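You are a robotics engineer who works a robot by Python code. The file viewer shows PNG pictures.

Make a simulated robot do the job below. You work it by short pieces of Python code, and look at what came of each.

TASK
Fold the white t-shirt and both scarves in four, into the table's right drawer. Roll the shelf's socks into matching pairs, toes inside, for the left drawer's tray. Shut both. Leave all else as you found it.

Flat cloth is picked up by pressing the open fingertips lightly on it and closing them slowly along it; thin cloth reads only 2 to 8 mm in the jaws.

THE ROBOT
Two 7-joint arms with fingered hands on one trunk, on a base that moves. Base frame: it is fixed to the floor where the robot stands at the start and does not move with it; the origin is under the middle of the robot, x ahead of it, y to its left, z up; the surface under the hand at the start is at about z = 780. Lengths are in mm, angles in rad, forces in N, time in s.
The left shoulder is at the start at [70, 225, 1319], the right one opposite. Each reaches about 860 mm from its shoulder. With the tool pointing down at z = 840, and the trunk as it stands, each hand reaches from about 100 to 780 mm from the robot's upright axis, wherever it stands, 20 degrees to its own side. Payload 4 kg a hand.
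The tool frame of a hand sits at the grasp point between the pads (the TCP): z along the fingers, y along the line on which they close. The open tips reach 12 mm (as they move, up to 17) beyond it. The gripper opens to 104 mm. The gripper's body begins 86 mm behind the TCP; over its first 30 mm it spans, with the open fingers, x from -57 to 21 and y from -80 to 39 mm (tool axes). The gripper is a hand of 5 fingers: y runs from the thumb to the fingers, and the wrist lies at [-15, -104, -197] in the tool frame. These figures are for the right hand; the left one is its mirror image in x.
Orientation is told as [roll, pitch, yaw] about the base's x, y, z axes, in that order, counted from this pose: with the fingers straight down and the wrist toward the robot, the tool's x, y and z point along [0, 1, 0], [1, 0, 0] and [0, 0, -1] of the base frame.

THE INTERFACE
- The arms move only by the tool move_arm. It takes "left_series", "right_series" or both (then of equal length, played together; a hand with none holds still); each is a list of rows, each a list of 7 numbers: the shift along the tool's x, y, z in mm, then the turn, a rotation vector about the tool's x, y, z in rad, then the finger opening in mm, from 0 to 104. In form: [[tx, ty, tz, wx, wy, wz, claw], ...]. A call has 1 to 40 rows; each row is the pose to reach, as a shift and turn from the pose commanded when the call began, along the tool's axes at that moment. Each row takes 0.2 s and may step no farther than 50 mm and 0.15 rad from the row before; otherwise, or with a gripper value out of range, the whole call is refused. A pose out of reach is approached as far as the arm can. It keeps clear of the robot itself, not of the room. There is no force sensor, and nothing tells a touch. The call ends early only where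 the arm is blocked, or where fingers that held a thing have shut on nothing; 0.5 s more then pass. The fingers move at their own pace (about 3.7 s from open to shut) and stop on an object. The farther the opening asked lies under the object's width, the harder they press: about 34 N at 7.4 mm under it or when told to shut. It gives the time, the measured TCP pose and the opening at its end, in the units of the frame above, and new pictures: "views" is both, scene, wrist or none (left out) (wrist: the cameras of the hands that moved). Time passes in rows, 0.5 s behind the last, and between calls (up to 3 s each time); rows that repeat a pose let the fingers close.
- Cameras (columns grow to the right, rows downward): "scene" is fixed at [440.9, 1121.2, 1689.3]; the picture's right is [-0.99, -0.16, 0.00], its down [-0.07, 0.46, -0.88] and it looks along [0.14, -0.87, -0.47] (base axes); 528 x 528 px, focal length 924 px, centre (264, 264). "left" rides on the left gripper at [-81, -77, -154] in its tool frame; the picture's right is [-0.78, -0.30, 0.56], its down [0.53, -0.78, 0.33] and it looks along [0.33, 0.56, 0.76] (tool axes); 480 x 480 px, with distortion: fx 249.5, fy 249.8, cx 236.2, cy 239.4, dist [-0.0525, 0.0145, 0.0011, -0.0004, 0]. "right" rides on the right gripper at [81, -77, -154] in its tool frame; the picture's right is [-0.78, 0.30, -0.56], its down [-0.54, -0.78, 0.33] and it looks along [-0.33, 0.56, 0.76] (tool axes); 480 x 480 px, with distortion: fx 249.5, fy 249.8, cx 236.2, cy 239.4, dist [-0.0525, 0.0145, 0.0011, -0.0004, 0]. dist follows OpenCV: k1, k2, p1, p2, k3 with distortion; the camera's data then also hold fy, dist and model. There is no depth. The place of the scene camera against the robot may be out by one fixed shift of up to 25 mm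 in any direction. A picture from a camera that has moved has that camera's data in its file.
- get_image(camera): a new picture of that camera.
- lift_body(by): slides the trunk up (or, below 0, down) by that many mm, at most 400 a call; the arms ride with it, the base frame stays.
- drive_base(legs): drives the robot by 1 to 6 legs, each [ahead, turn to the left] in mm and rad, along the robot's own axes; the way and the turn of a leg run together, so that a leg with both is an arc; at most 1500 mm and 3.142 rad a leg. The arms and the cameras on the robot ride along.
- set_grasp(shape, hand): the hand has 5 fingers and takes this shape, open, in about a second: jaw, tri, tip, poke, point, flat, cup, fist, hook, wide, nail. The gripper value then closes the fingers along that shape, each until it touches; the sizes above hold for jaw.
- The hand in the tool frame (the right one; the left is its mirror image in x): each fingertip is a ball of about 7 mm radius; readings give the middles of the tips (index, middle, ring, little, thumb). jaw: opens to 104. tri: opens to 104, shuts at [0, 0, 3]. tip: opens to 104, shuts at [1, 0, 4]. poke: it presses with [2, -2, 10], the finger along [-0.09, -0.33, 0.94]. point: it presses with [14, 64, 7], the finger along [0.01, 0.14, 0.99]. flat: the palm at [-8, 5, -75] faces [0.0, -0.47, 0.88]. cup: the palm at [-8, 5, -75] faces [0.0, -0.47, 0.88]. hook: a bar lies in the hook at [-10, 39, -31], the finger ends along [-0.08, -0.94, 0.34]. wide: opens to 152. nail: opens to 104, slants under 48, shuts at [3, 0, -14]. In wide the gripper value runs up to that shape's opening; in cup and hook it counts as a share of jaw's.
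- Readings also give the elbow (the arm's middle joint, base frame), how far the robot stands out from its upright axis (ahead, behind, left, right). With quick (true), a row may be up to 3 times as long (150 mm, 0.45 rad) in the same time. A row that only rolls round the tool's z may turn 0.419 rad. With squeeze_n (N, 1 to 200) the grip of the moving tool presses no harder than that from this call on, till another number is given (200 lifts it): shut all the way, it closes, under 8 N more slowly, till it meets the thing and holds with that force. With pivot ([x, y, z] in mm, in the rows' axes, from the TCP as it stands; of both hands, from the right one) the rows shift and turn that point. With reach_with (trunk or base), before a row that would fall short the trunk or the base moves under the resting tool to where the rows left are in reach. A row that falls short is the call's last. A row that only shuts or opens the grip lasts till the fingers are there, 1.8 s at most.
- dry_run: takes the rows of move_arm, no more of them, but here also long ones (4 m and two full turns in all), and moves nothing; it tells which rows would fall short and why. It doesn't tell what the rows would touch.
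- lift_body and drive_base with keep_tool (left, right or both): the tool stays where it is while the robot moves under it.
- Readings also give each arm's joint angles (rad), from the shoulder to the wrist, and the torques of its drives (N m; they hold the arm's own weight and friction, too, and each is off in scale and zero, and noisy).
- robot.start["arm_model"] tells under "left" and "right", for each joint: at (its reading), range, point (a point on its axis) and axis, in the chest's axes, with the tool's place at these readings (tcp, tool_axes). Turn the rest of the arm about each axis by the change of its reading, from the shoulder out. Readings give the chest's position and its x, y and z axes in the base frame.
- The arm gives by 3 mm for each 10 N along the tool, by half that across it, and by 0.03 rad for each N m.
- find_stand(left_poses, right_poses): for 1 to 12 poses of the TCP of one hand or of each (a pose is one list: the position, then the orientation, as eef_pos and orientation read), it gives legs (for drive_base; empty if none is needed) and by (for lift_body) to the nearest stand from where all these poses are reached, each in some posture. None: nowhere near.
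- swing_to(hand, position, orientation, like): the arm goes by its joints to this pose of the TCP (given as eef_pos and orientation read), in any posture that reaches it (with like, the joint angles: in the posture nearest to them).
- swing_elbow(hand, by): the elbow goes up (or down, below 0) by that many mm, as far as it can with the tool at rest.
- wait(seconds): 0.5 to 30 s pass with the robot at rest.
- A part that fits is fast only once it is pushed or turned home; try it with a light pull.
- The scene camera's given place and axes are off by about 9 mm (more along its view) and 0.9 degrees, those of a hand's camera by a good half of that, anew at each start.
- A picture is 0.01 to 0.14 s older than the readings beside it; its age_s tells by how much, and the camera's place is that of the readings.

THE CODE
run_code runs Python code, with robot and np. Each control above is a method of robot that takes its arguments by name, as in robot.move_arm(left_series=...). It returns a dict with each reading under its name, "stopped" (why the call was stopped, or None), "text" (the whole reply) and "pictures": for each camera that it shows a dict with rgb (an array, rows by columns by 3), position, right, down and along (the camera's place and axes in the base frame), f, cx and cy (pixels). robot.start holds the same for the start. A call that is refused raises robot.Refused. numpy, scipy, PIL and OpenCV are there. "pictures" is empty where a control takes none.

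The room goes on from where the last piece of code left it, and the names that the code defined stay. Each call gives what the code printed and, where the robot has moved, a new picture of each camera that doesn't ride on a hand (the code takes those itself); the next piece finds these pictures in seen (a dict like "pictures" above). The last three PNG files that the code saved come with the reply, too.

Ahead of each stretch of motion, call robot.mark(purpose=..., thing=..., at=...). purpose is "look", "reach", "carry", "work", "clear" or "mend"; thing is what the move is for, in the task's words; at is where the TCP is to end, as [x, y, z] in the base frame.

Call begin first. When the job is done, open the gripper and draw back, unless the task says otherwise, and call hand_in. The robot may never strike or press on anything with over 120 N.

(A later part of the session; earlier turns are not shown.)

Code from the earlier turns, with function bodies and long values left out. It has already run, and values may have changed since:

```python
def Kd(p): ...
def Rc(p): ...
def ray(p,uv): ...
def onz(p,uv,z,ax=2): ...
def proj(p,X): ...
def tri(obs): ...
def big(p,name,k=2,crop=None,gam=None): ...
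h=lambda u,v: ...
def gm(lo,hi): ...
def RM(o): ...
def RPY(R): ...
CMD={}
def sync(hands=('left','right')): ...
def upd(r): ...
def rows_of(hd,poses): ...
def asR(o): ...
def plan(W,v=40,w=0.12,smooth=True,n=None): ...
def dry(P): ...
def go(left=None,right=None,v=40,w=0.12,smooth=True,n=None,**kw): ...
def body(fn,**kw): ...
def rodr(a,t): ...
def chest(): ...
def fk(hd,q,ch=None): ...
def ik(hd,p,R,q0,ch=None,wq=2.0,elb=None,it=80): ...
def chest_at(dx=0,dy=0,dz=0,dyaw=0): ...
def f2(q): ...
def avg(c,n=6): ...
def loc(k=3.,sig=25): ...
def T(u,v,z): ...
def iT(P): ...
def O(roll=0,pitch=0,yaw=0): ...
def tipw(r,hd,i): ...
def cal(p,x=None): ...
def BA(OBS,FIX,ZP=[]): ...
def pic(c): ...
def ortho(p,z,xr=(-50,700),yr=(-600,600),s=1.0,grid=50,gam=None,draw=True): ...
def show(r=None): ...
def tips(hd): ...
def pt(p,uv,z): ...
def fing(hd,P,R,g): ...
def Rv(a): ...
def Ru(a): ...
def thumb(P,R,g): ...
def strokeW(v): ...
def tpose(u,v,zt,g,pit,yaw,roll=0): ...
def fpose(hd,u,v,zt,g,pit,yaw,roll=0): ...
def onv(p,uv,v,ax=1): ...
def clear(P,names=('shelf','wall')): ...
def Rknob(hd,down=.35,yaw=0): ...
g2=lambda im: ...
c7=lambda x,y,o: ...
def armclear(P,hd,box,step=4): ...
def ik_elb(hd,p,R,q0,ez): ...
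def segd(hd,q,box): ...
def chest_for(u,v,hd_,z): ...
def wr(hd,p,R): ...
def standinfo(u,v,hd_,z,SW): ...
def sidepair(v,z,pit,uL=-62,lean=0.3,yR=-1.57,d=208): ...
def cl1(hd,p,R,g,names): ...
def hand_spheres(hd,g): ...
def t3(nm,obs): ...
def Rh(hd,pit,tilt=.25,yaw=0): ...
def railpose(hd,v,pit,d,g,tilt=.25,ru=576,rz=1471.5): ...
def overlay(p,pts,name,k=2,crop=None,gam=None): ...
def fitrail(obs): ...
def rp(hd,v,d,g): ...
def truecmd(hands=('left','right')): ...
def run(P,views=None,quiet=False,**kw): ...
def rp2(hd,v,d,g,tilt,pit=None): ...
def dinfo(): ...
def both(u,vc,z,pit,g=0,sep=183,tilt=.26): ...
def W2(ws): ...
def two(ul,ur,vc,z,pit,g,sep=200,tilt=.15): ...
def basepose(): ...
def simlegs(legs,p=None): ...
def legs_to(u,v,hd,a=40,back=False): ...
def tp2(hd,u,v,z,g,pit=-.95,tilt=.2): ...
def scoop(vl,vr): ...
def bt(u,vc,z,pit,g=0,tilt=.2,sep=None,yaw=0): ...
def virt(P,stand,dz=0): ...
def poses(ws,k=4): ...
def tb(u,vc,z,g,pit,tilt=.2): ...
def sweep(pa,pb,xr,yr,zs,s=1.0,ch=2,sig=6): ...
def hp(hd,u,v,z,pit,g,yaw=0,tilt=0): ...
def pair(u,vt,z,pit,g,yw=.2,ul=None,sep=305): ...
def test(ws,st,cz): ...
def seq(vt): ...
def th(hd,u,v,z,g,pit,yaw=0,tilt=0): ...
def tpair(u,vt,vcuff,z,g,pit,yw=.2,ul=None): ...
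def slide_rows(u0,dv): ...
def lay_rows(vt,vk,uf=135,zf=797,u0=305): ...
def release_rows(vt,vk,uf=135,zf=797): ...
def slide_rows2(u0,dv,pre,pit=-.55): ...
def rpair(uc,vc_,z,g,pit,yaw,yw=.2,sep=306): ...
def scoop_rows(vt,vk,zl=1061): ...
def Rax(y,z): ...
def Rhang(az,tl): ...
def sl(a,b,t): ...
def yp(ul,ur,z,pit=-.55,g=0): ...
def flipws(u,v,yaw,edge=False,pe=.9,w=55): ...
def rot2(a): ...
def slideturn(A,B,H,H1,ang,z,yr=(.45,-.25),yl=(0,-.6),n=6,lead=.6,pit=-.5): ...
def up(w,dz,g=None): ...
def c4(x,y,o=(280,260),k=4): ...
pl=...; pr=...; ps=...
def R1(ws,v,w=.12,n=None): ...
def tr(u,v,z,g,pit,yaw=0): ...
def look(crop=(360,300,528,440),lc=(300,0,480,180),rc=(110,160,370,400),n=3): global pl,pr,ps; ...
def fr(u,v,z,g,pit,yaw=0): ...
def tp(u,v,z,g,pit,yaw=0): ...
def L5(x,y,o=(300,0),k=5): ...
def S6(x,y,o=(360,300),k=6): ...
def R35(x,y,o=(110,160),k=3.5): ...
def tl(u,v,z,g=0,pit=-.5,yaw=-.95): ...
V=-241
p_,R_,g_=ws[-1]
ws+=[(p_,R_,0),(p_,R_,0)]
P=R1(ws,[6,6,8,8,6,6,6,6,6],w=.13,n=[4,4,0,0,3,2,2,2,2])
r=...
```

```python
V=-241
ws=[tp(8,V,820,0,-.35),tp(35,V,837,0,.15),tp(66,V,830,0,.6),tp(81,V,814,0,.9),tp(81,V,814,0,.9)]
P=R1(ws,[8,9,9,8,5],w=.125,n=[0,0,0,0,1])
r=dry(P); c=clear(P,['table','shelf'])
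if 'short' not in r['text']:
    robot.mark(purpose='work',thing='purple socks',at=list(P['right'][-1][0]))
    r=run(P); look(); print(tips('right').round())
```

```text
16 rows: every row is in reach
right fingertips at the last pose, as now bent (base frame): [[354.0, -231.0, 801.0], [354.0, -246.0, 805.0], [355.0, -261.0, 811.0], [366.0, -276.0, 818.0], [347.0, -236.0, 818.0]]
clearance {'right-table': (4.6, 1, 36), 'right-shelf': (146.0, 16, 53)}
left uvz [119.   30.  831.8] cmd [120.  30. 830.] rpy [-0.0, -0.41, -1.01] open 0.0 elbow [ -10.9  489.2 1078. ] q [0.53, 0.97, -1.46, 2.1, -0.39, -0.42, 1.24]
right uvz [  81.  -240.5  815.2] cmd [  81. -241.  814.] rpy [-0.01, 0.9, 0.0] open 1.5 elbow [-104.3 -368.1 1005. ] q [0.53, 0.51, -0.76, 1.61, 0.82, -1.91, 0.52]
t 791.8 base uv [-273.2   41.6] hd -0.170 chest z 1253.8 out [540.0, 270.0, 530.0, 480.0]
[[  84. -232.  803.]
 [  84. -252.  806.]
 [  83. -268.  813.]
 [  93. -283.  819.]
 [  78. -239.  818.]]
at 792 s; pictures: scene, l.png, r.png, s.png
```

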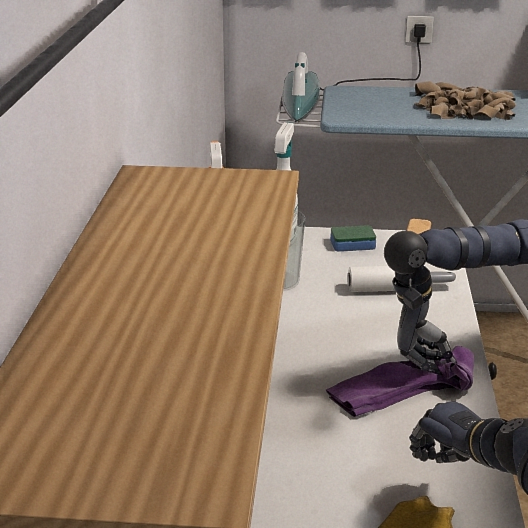

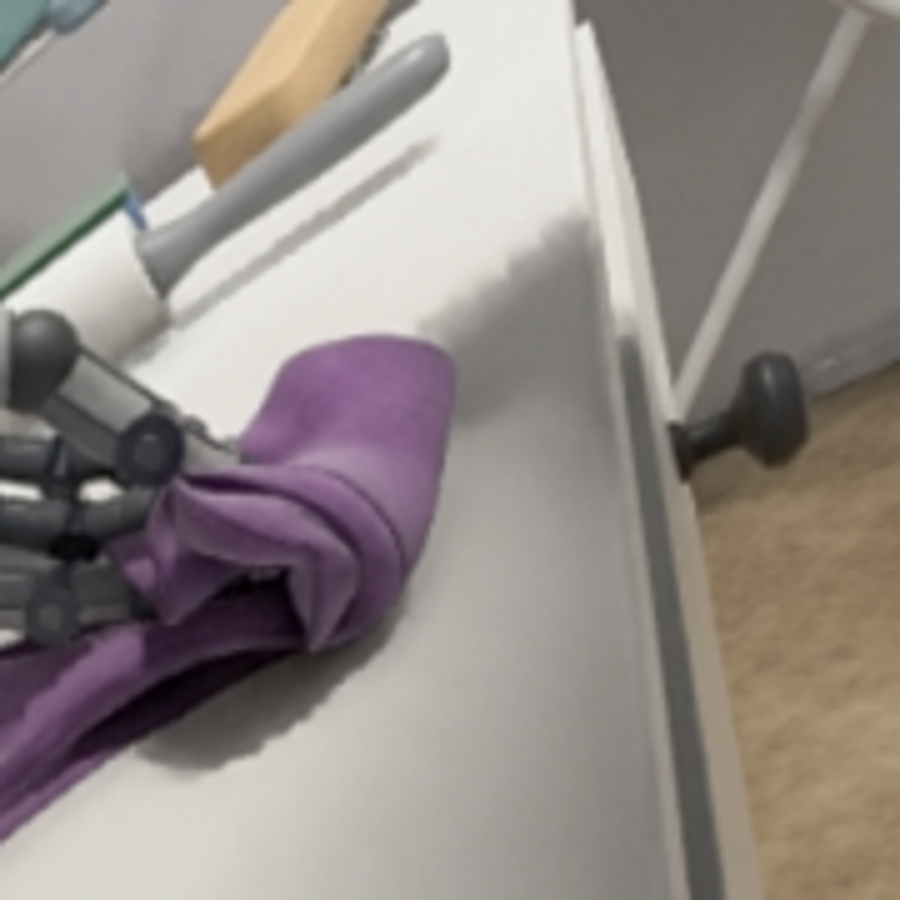

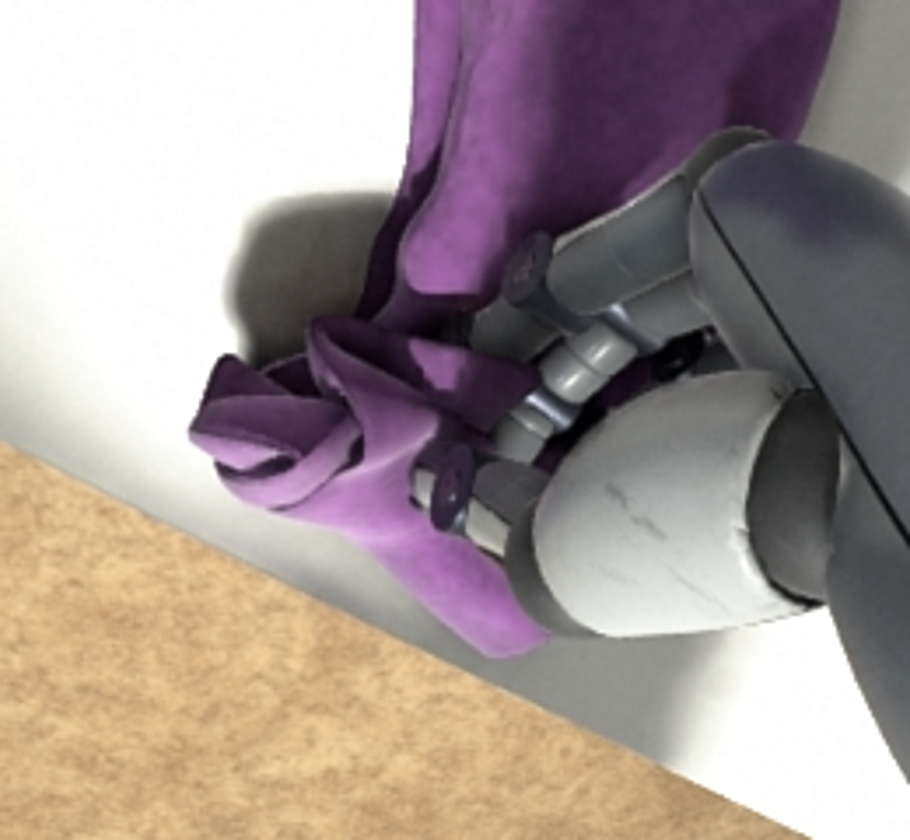

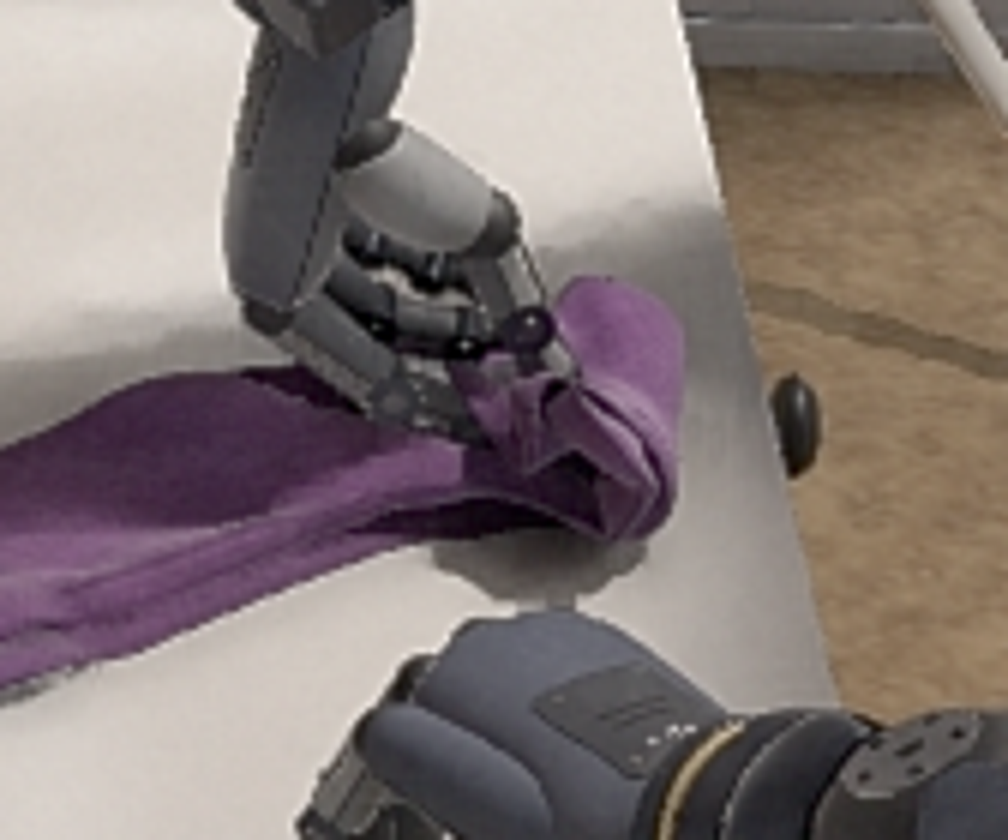

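```python
V=-240
ws=[tr(76,V,819,14,.55),tr(74,V,808,28,.15),tr(72,V,795,34,-.3),tr(71,V,793,30,-.6),tr(70,V,793,6,-.75),fr(86,V,796,5,-.2),fr(85,V,792,6,.2),fr(84,V,791.5,20,.6),fr(84,V,791.5,40,.7)]
P=R1(ws[:4],[6,7,7,5],w=.125,n=[3,3,3,2])
r=dry(P); c=clear(P,['table','shelf'])
if 'short' not in r['text']:
    robot.mark(purpose='work',thing='purple socks',at=list(P['right'][-1][0]))
    r=run(P); look(); print(tips('right').round())
```

```text
13 rows: every row is in reach
right fingertips at the last pose, as now bent (base frame): [[368.0, -224.0, 812.0], [367.0, -243.0, 811.0], [361.0, -260.0, 811.0], [357.0, -276.0, 823.0], [354.0, -232.0, 807.0]]
clearance {'right-table': (4.1, 12, 36), 'right-shelf': (162.5, 1, 53)}
left uvz [119.2  30.  831.8] cmd [120.  30. 830.] rpy [-0.0, -0.41, -1.01] open 0.0 elbow [ -10.8  490.2 1078. ] q [0.53, 0.97, -1.46, 2.1, -0.39, -0.42, 1.24]
right uvz [  87.2 -240.3  809.9] cmd [  88.  -240.   808.6] rpy [-0.0, -0.59, 0.0] open 17.3 elbow [-390.5 -334.3  995. ] q [-0.53, 0.55, -0.33, 2.07, -0.85, -0.37, 1.2]
t 795.7 base uv [-273.2   41.6] hd -0.170 chest z 1253.6 out [430.0, 270.0, 530.0, 490.0]
[[ 100. -235.  815.]
 [ 102. -251.  816.]
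 [  96. -267.  816.]
 [  91. -283.  827.]
 [  78. -240.  802.]]
at 796 s; pictures: scene, l.png, r.png, s.png
```

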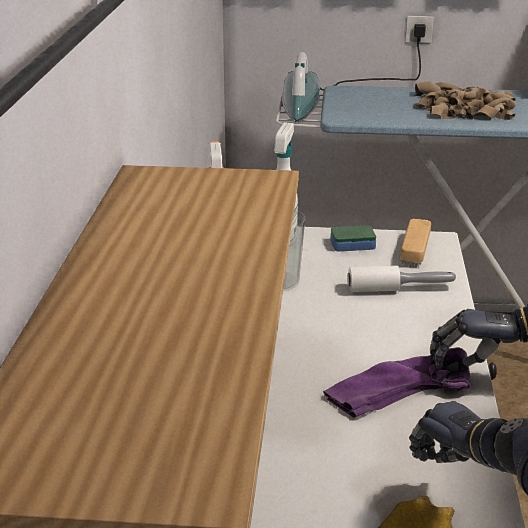

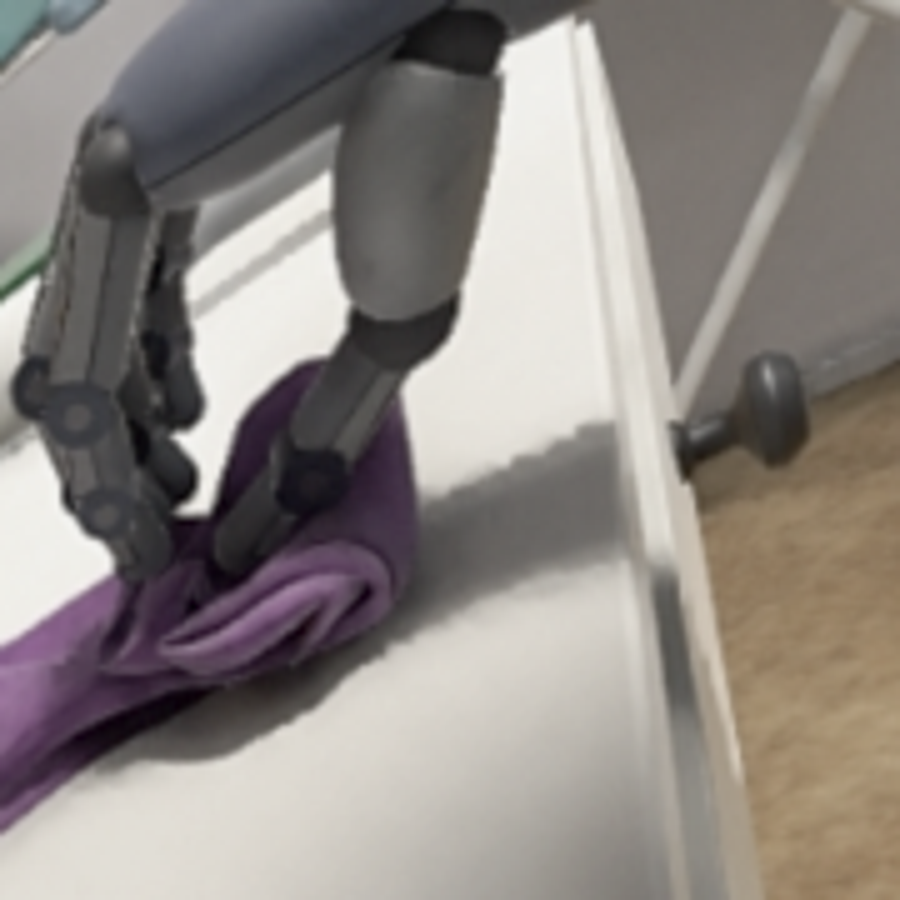

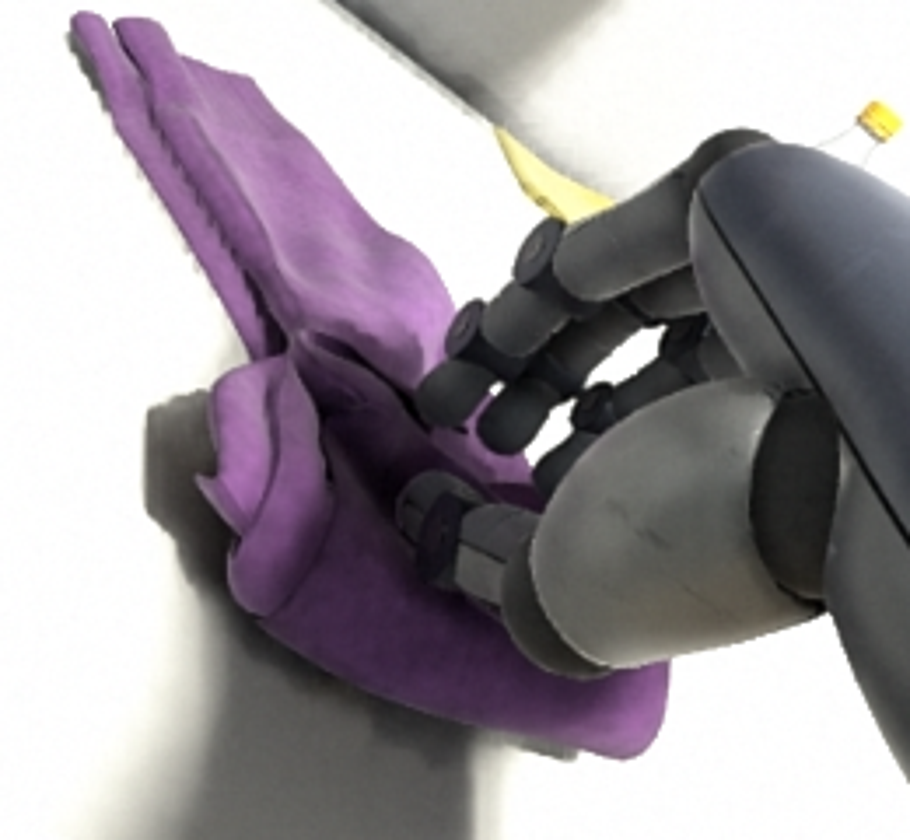

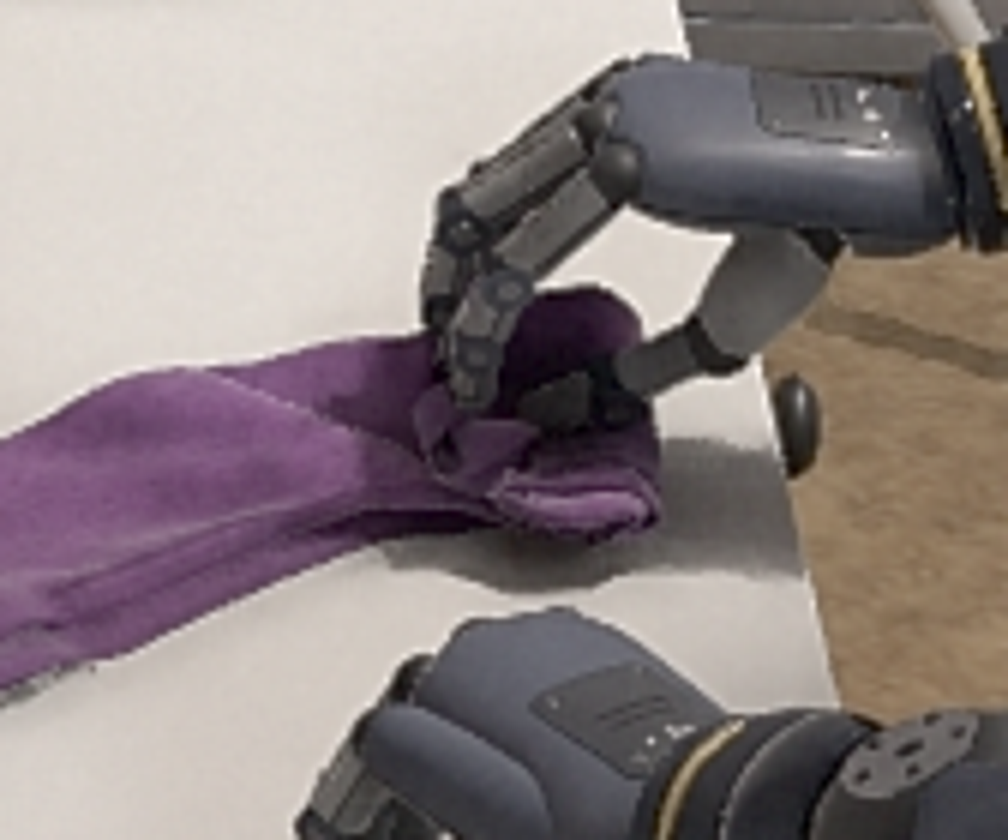

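```python
ws=[tr(66,V,803,12,-.5),fr(81,V,798,10,.05),fr(80,V,792,12,.4),fr(80,V,791.5,26,.7),fr(80,V,791.5,48,.65),fr(80,V,791.5,50,.6)]
P=R1(ws,[6,6,6,6,6,6],w=.125,n=[4,0,0,3,4,1])
r=dry(P); c=clear(P,['table','shelf'])
if 'short' not in r['text']:
    robot.mark(purpose='work',thing='purple socks',at=list(P['right'][-1][0]))
    r=run(P); look(); print(tips('right').round())
```

```text
20 rows: every row is in reach
right fingertips at the last pose, as now bent (base frame): [[333.0, -226.0, 804.0], [337.0, -243.0, 803.0], [335.0, -259.0, 808.0], [344.0, -274.0, 817.0], [313.0, -233.0, 819.0]]
clearance {'right-table': (3.3, 13, 0), 'right-shelf': (199.2, 15, 53)}
left uvz [118.7  30.1 831.9] cmd [120.  30. 830.] rpy [-0.0, -0.41, -1.01] open 0.0 elbow [ -10.8  490.2 1078. ] q [0.53, 0.97, -1.46, 2.1, -0.39, -0.42, 1.24]
right uvz [  56.3 -237.8  816.8] cmd [  55.8 -237.5  812.9] rpy [0.0, 0.6, 0.0] open 53.4 elbow [-165.7 -410.6 1013. ] q [0.37, 0.7, -0.76, 1.97, 0.72, -1.69, 0.65]
t 800.2 base uv [-273.2   41.6] hd -0.169 chest z 1253.2 out [450.0, 270.0, 530.0, 530.0]
[[  83. -231.  793.]
 [  83. -248.  793.]
 [  82. -266.  799.]
 [  91. -281.  807.]
 [  27. -237.  833.]]
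at 800 s; pictures: scene, l.png, r.png, s.png
```

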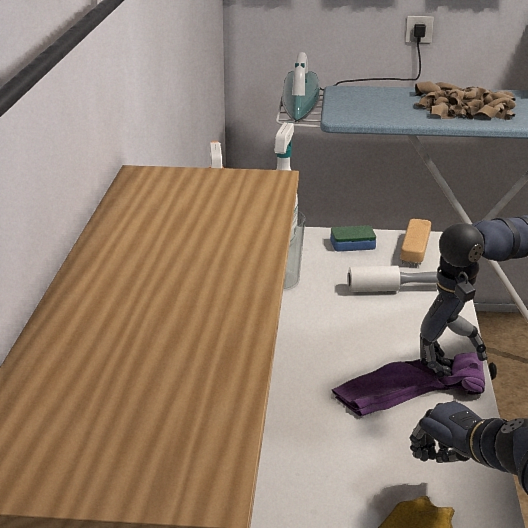

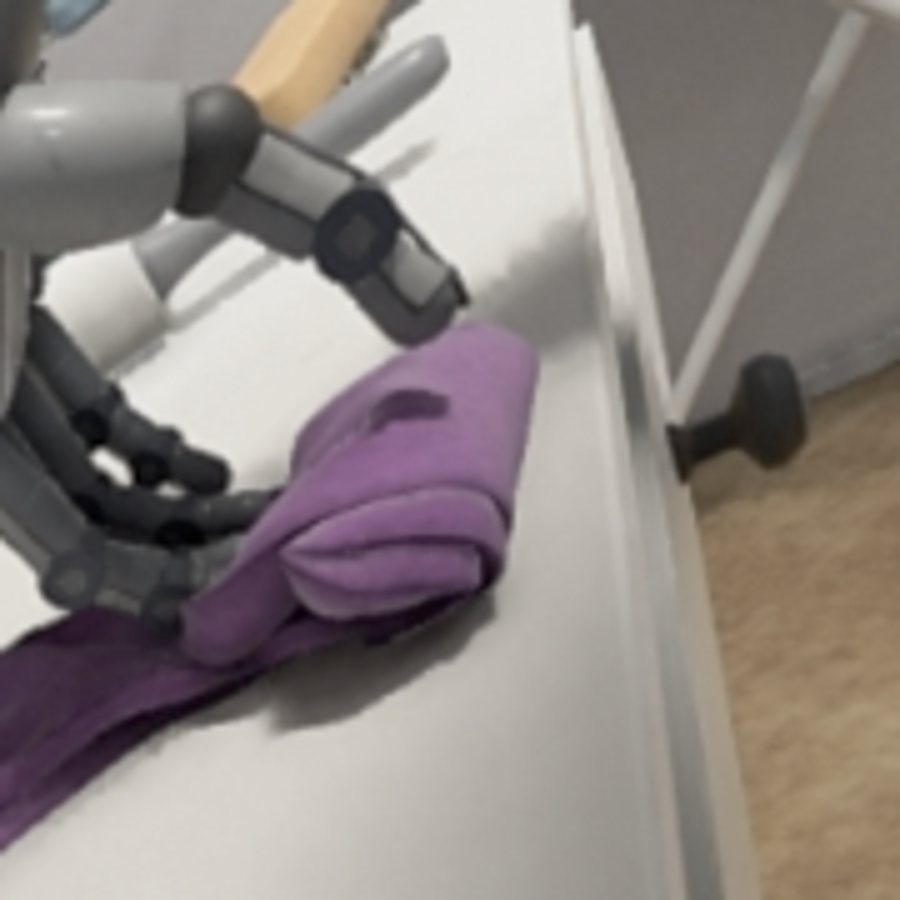

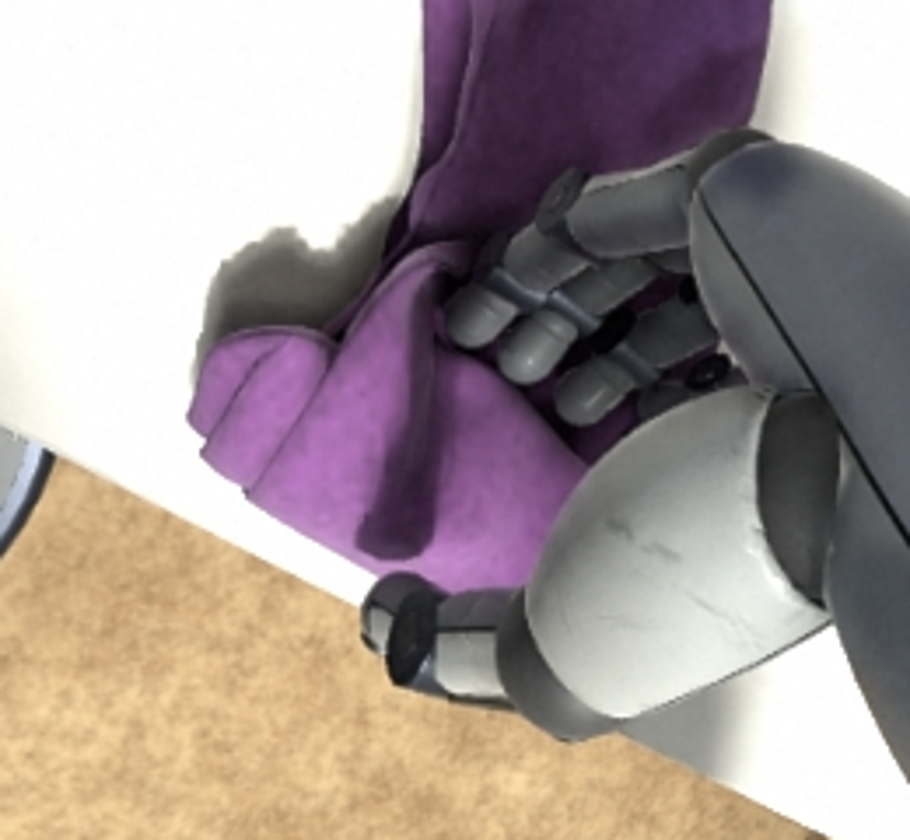

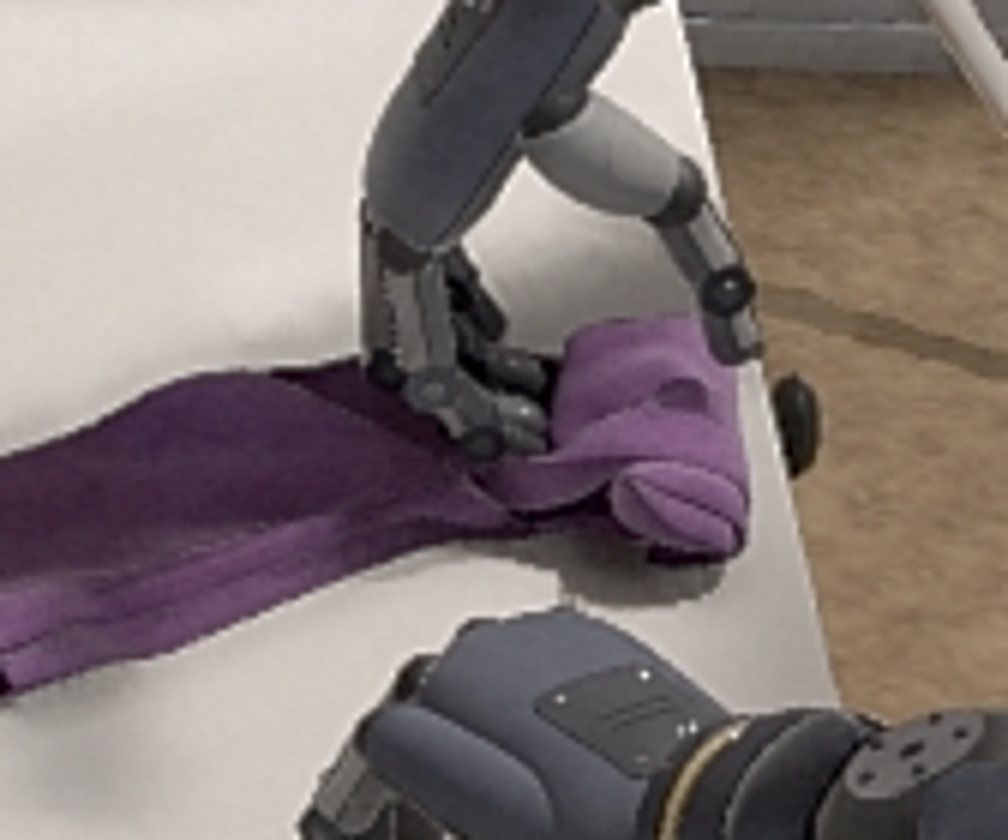

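```python
t3('outer layer left rear',[(pl,L5(503,535)),(pr,R35(247,494))])
t3('inner fold tip',[(pl,L5(283,555)),(pr,R35(300,332))])
t3('inner rear',[(pl,L5(478,575)),(pr,R35(190,415))])
t3('toe tip',[(pl,L5(187,610)),(pr,R35(440,245))])
print([onv(pl,h(*L5(535,350)),v_).round() for v_ in(-265,-275,-285)],[onv(ps,h(*S6(735,330)),v_).round() for v_ in(-265,-275,-285)],[onv(ps,h(*S6(570,335)),v_).round() for v_ in(-265,-275,-285)])
ortho(ps,795,xr=(-40,300),yr=(-350,-80),s=2.5,gam=lambda a:(255*(a/255.)**.75).astype(np.uint8)).save('a.png')
ortho(pr,800,xr=(-40,300),yr=(-350,-80),s=2.5).save('b.png')
```

```text
outer layer left rear [  20.2 -213.8  787.9] [2.2, 2.2]
inner fold tip [  59.1 -197.9  811.5] [0.9, 0.9]
inner rear [  26.9 -192.9  790.2] [1.5, 1.5]
toe tip [  89.8 -215.9  802.1] [2.1, 2.1]
[array([  12., -265.,  801.]), array([  13., -275.,  797.]), array([  14., -285.,  794.])] [array([  22., -265.,  818.]), array([  20., -275.,  812.]), array([  18., -285.,  806.])] [array([  69., -265.,  814.]), array([  68., -275.,  808.]), array([  66., -285.,  801.])]
at 800 s; pictures: a.png, b.png
```

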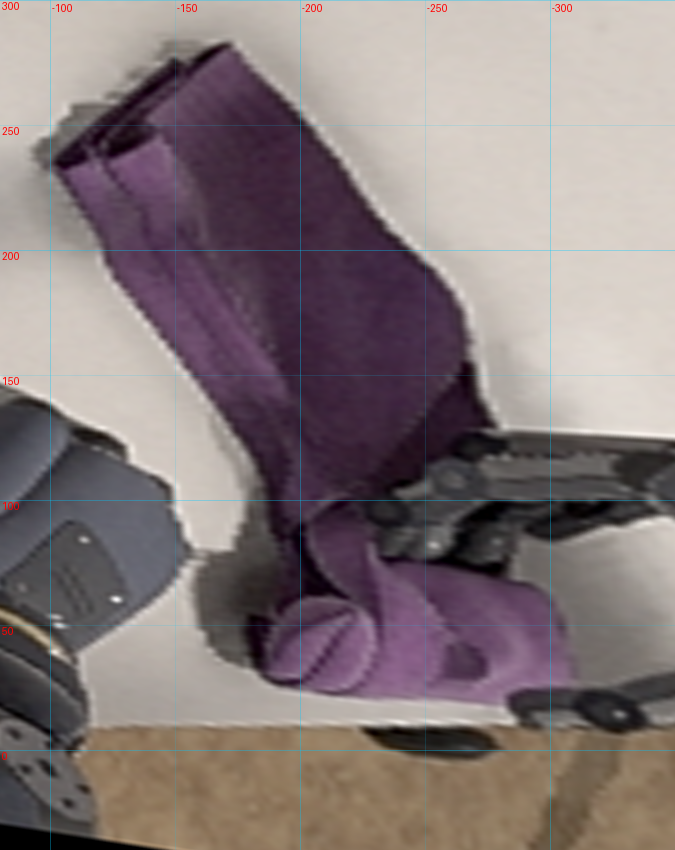

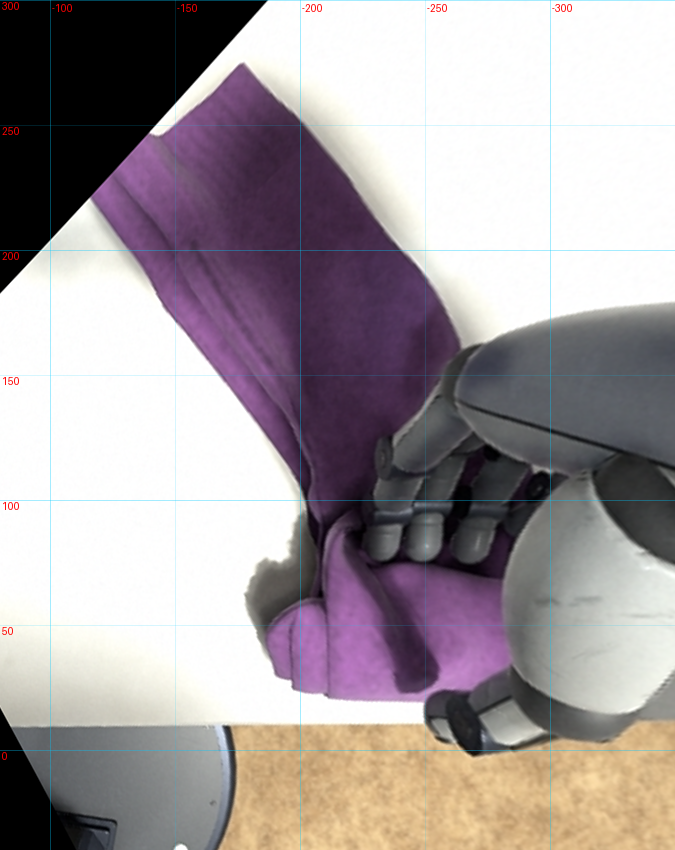

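```python
V=-241
ws=[fr(80,-240,791.5,72,.3),fr(80,V,791.5,74,-.14),fr(80,V,792,58,-.14),tr(15,V,786,52,-.12),tr(17,V,786.5,62,-.5),tr(18,V,786.5,52,-.85),tr(19,V,786.5,26,-.85),tr(20,V,787,10,-.85)]
p_,R_,g_=ws[-1]; ws+=[(p_,R_,0),(p_,R_,0)]
P=R1(ws,[7,7,6,6,7,7,6,6,6,6],w=.125,n=[4,0,3,2,3,3,5,3,2,2])
r=dry(P); c=clear(P,['table','drawerR'])
if 'short' not in r['text']:
    robot.mark(purpose='work',thing='purple socks',at=list(P['right'][-1][0]))
    r=run(P); look(); print(tips('right').round())
```

```text
31 rows: every row is in reach
right fingertips at the last pose, as now bent (base frame): [[321.0, -230.0, 824.0], [322.0, -247.0, 824.0], [318.0, -265.0, 824.0], [312.0, -280.0, 834.0], [275.0, -240.0, 773.0]]
clearance {'right-table': (-7.0, 10, 36), 'right-drawerR': (22.6, 9, 36)}
left uvz [116.5  30.9 833.2] cmd [120.  30. 830.] rpy [0.0, -0.41, -1.0] open 0.0 elbow [ -10.9  489.2 1078. ] q [0.53, 0.97, -1.46, 2.1, -0.39, -0.42, 1.24]
right uvz [  17.9 -240.4  807.9] cmd [  26.  -241.   798.8] rpy [0.01, -0.83, -0.01] open 50.9 elbow [-453.2 -144.  1006. ] q [-0.79, -0.04, 0.15, 1.96, -0.8, 0.44, 0.78]
t 816.3 base uv [-273.3   41.6] hd -0.170 chest z 1253.7 out [430.0, 270.0, 530.0, 340.0]
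[[  42. -235.  828.]
 [  44. -252.  830.]
 [  39. -269.  829.]
 [  32. -282.  839.]
 [  -1. -239.  784.]]
at 818 s; pictures: scene, l.png, r.png, s.png
```

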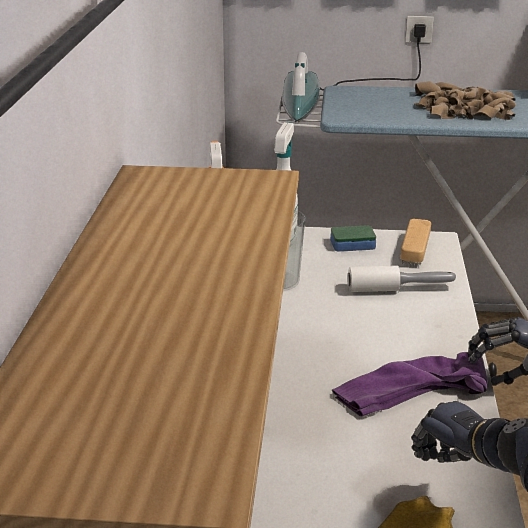

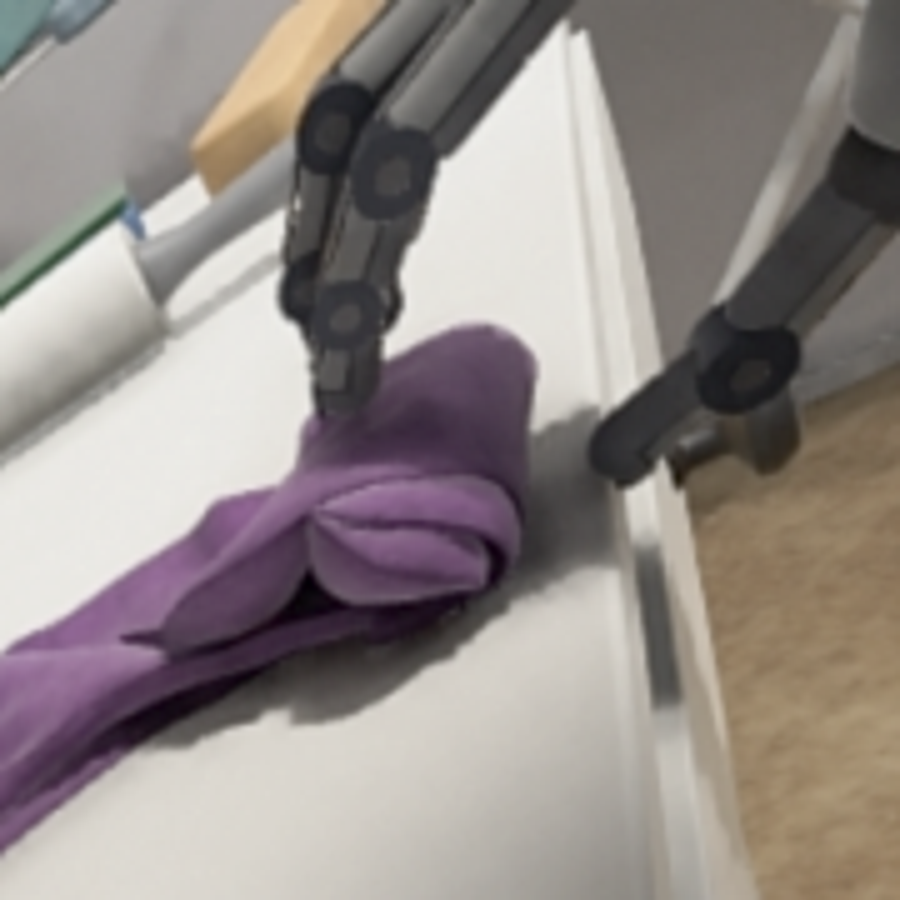

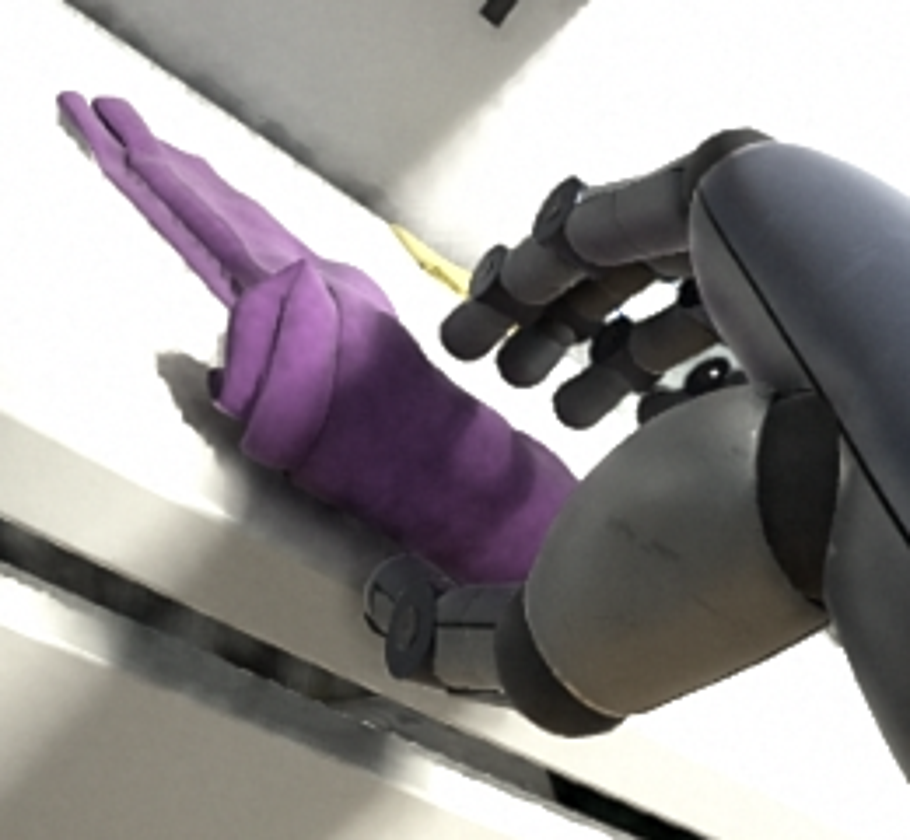

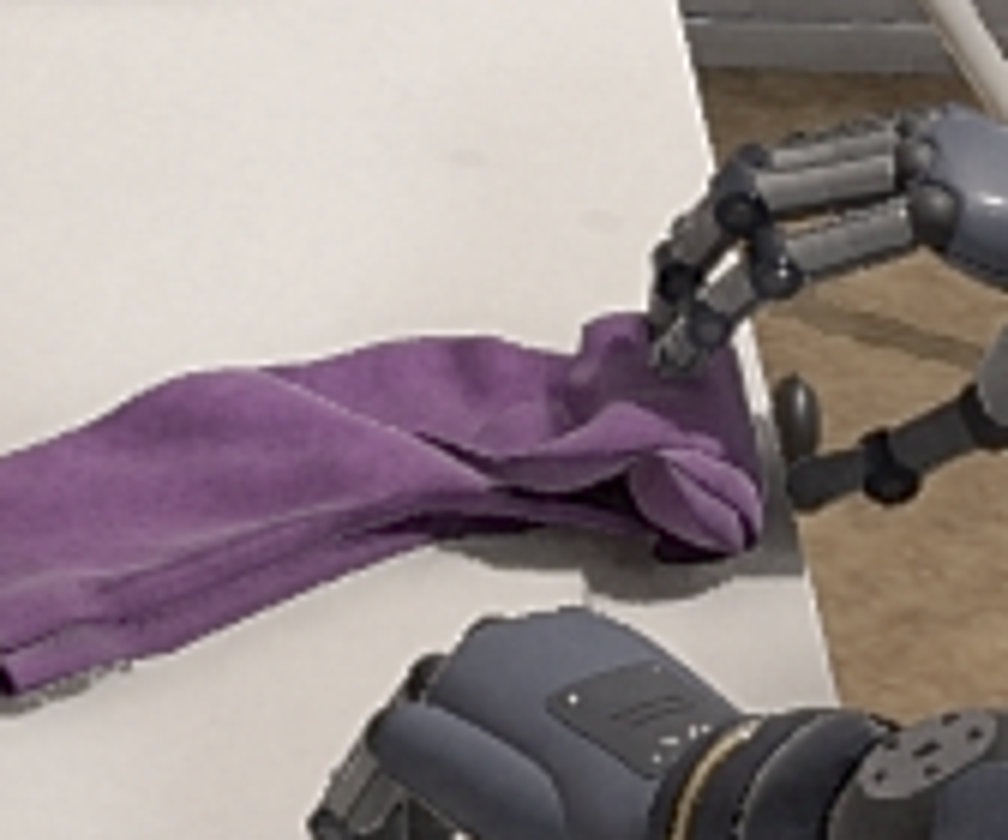

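```python
ws=[tr(-5,V,790,51,-.85),tr(2,V,788,42,-.85),tr(10,V,787,28,-.85),tr(21,V,787,11,-.85),tr(24,V,787.5,5,-.85)]
p_,R_,g_=ws[-1]; ws+=[(p_,R_,0),(p_,R_,0)]
CMD['right'][2]=51
P=R1(ws,[8,6,6,6,6,6,6],w=.125,n=[3,3,3,4,2,2,2])
r=dry(P); c=clear(P,['table','drawerR'])
if 'short' not in r['text']:
    robot.mark(purpose='mend',thing='purple socks',at=list(P['right'][-1][0]))
    r=run(P); look(); print(tips('right').round())
```

```text
19 rows: every row is in reach
right fingertips at the last pose, as now bent (base frame): [[320.0, -231.0, 819.0], [324.0, -247.0, 822.0], [320.0, -265.0, 821.0], [313.0, -279.0, 831.0], [279.0, -239.0, 775.0]]
clearance {'right-table': (-8.1, 1, 36), 'right-drawerR': (22.1, 1, 36)}
left uvz [119.2  30.  831.8] cmd [120.  30. 830.] rpy [-0.0, -0.41, -1.01] open 0.0 elbow [ -10.9  489.2 1078. ] q [0.53, 0.97, -1.46, 2.1, -0.39, -0.42, 1.24]
right uvz [  27.6 -241.6  799.2] cmd [  28.3 -241.   797.4] rpy [-0.01, -0.84, 0.01] open 5.9 elbow [-444.  -141.6  998. ] q [-0.76, -0.05, 0.16, 1.91, -0.79, 0.48, 0.75]
t 824.8 base uv [-273.2   41.6] hd -0.169 chest z 1253.7 out [430.0, 270.0, 530.0, 340.0]
[[  40. -237.  806.]
 [  38. -252.  805.]
 [  32. -270.  803.]
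 [  23. -284.  812.]
 [  25. -240.  796.]]
at 825 s; pictures: scene, l.png, r.png, s.png
```

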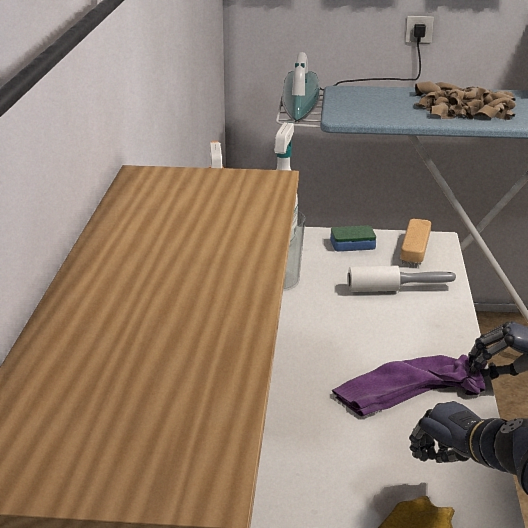

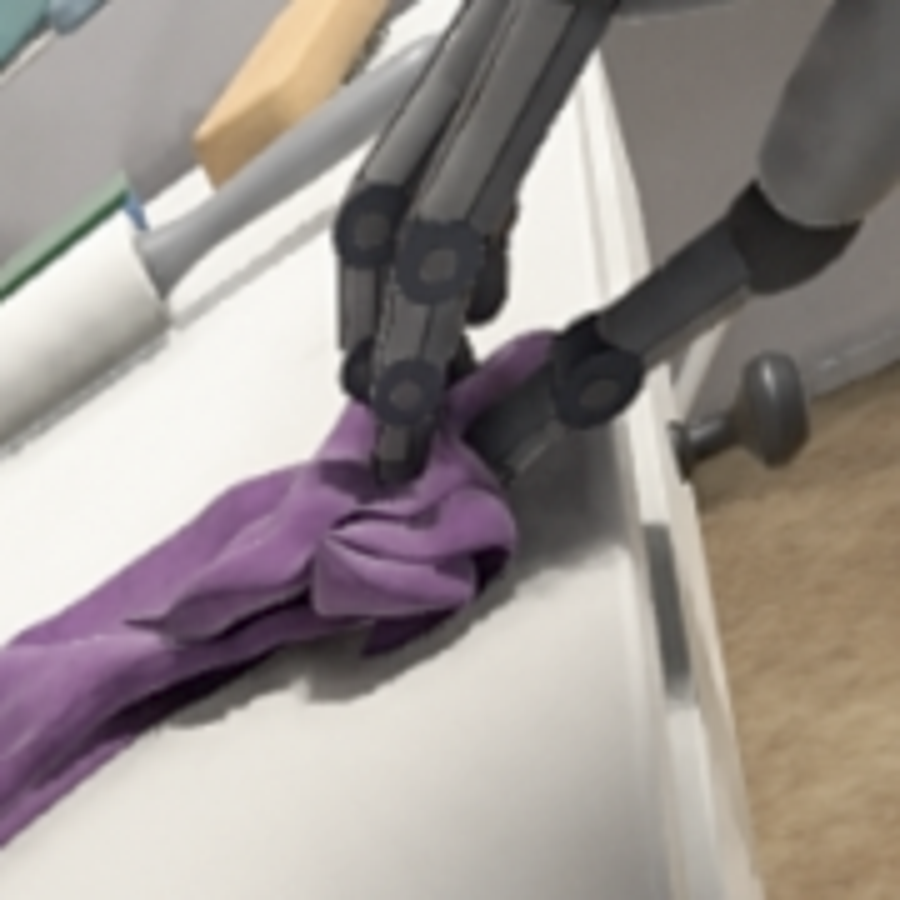

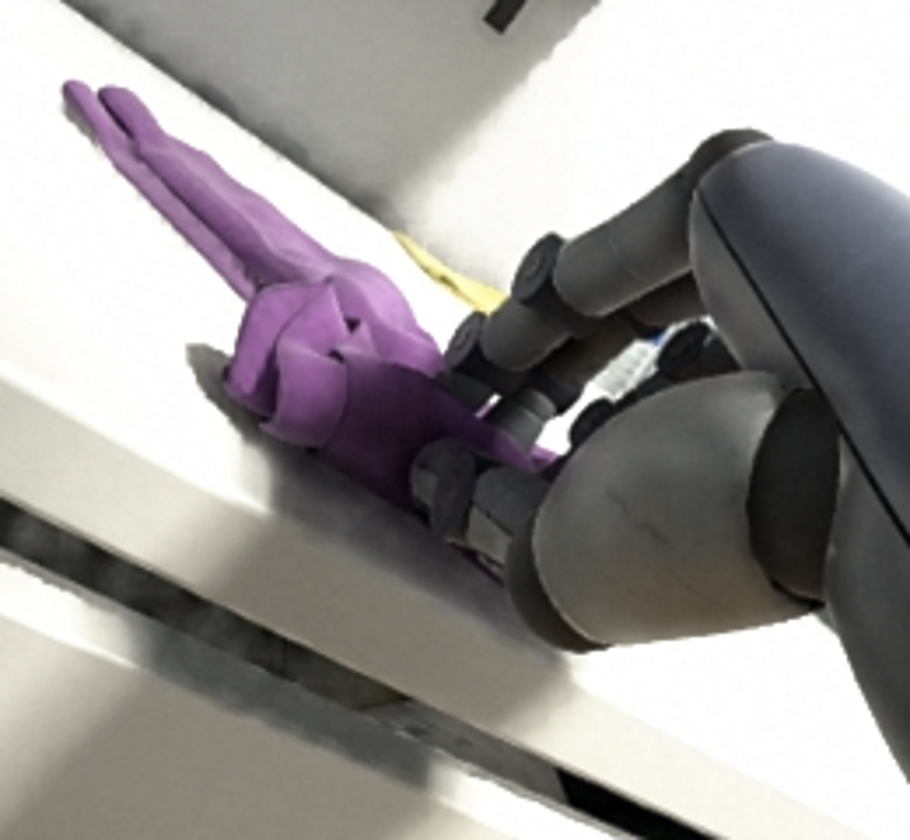

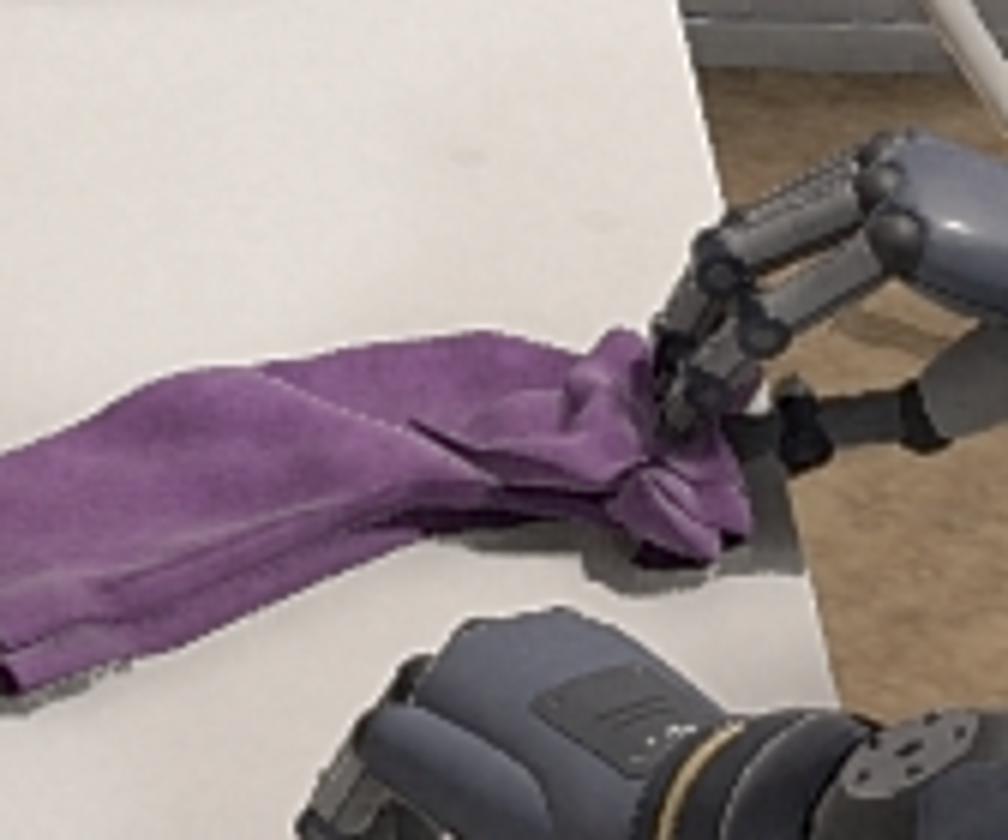

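```python
ws=[tp(8,-243,806,0,-.7),tp(-4,-245,823,0,-.3,.05),tp(24,-242,840,0,.15,.15),tp(58,-238,833,0,.6,.28),tp(76,-234,817,0,.88,.35),tp(76,-234,817,0,.88,.35)]
P=R1(ws,[8,8,9,9,8,5],w=.125,n=[0,0,0,0,0,1])
r=dry(P); c=clear(P,['table','shelf'])
if 'short' not in r['text']:
    robot.mark(purpose='work',thing='purple socks',at=list(P['right'][-1][0]))
    r=run(P); look(); print(tips('right').round())
```

```text
18 rows: every row is in reach
right fingertips at the last pose, as now bent (base frame): [[346.0, -221.0, 805.0], [353.0, -236.0, 806.0], [359.0, -252.0, 813.0], [375.0, -261.0, 820.0], [342.0, -228.0, 821.0]]
clearance {'right-table': (3.0, 1, 36), 'right-shelf': (153.4, 17, 53)}
left uvz [119.   29.9 831.8] cmd [120.  30. 830.] rpy [-0.0, -0.41, -1.01] open 0.0 elbow [ -10.9  489.2 1078. ] q [0.53, 0.97, -1.46, 2.1, -0.39, -0.42, 1.24]
right uvz [  75.  -233.4  818.2] cmd [  76. -234.  817.] rpy [-0.01, 0.89, 0.34] open 0.4 elbow [ -89.5 -372.3 1017. ] q [0.61, 0.52, -0.93, 1.66, 0.84, -1.89, 0.32]
t 828.8 base uv [-273.2   41.6] hd -0.170 chest z 1253.7 out [530.0, 270.0, 530.0, 480.0]
[[  75. -226.  805.]
 [  81. -243.  809.]
 [  86. -259.  816.]
 [ 100. -269.  823.]
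 [  70. -233.  822.]]
at 829 s; pictures: scene, l.png, r.png, s.png
```

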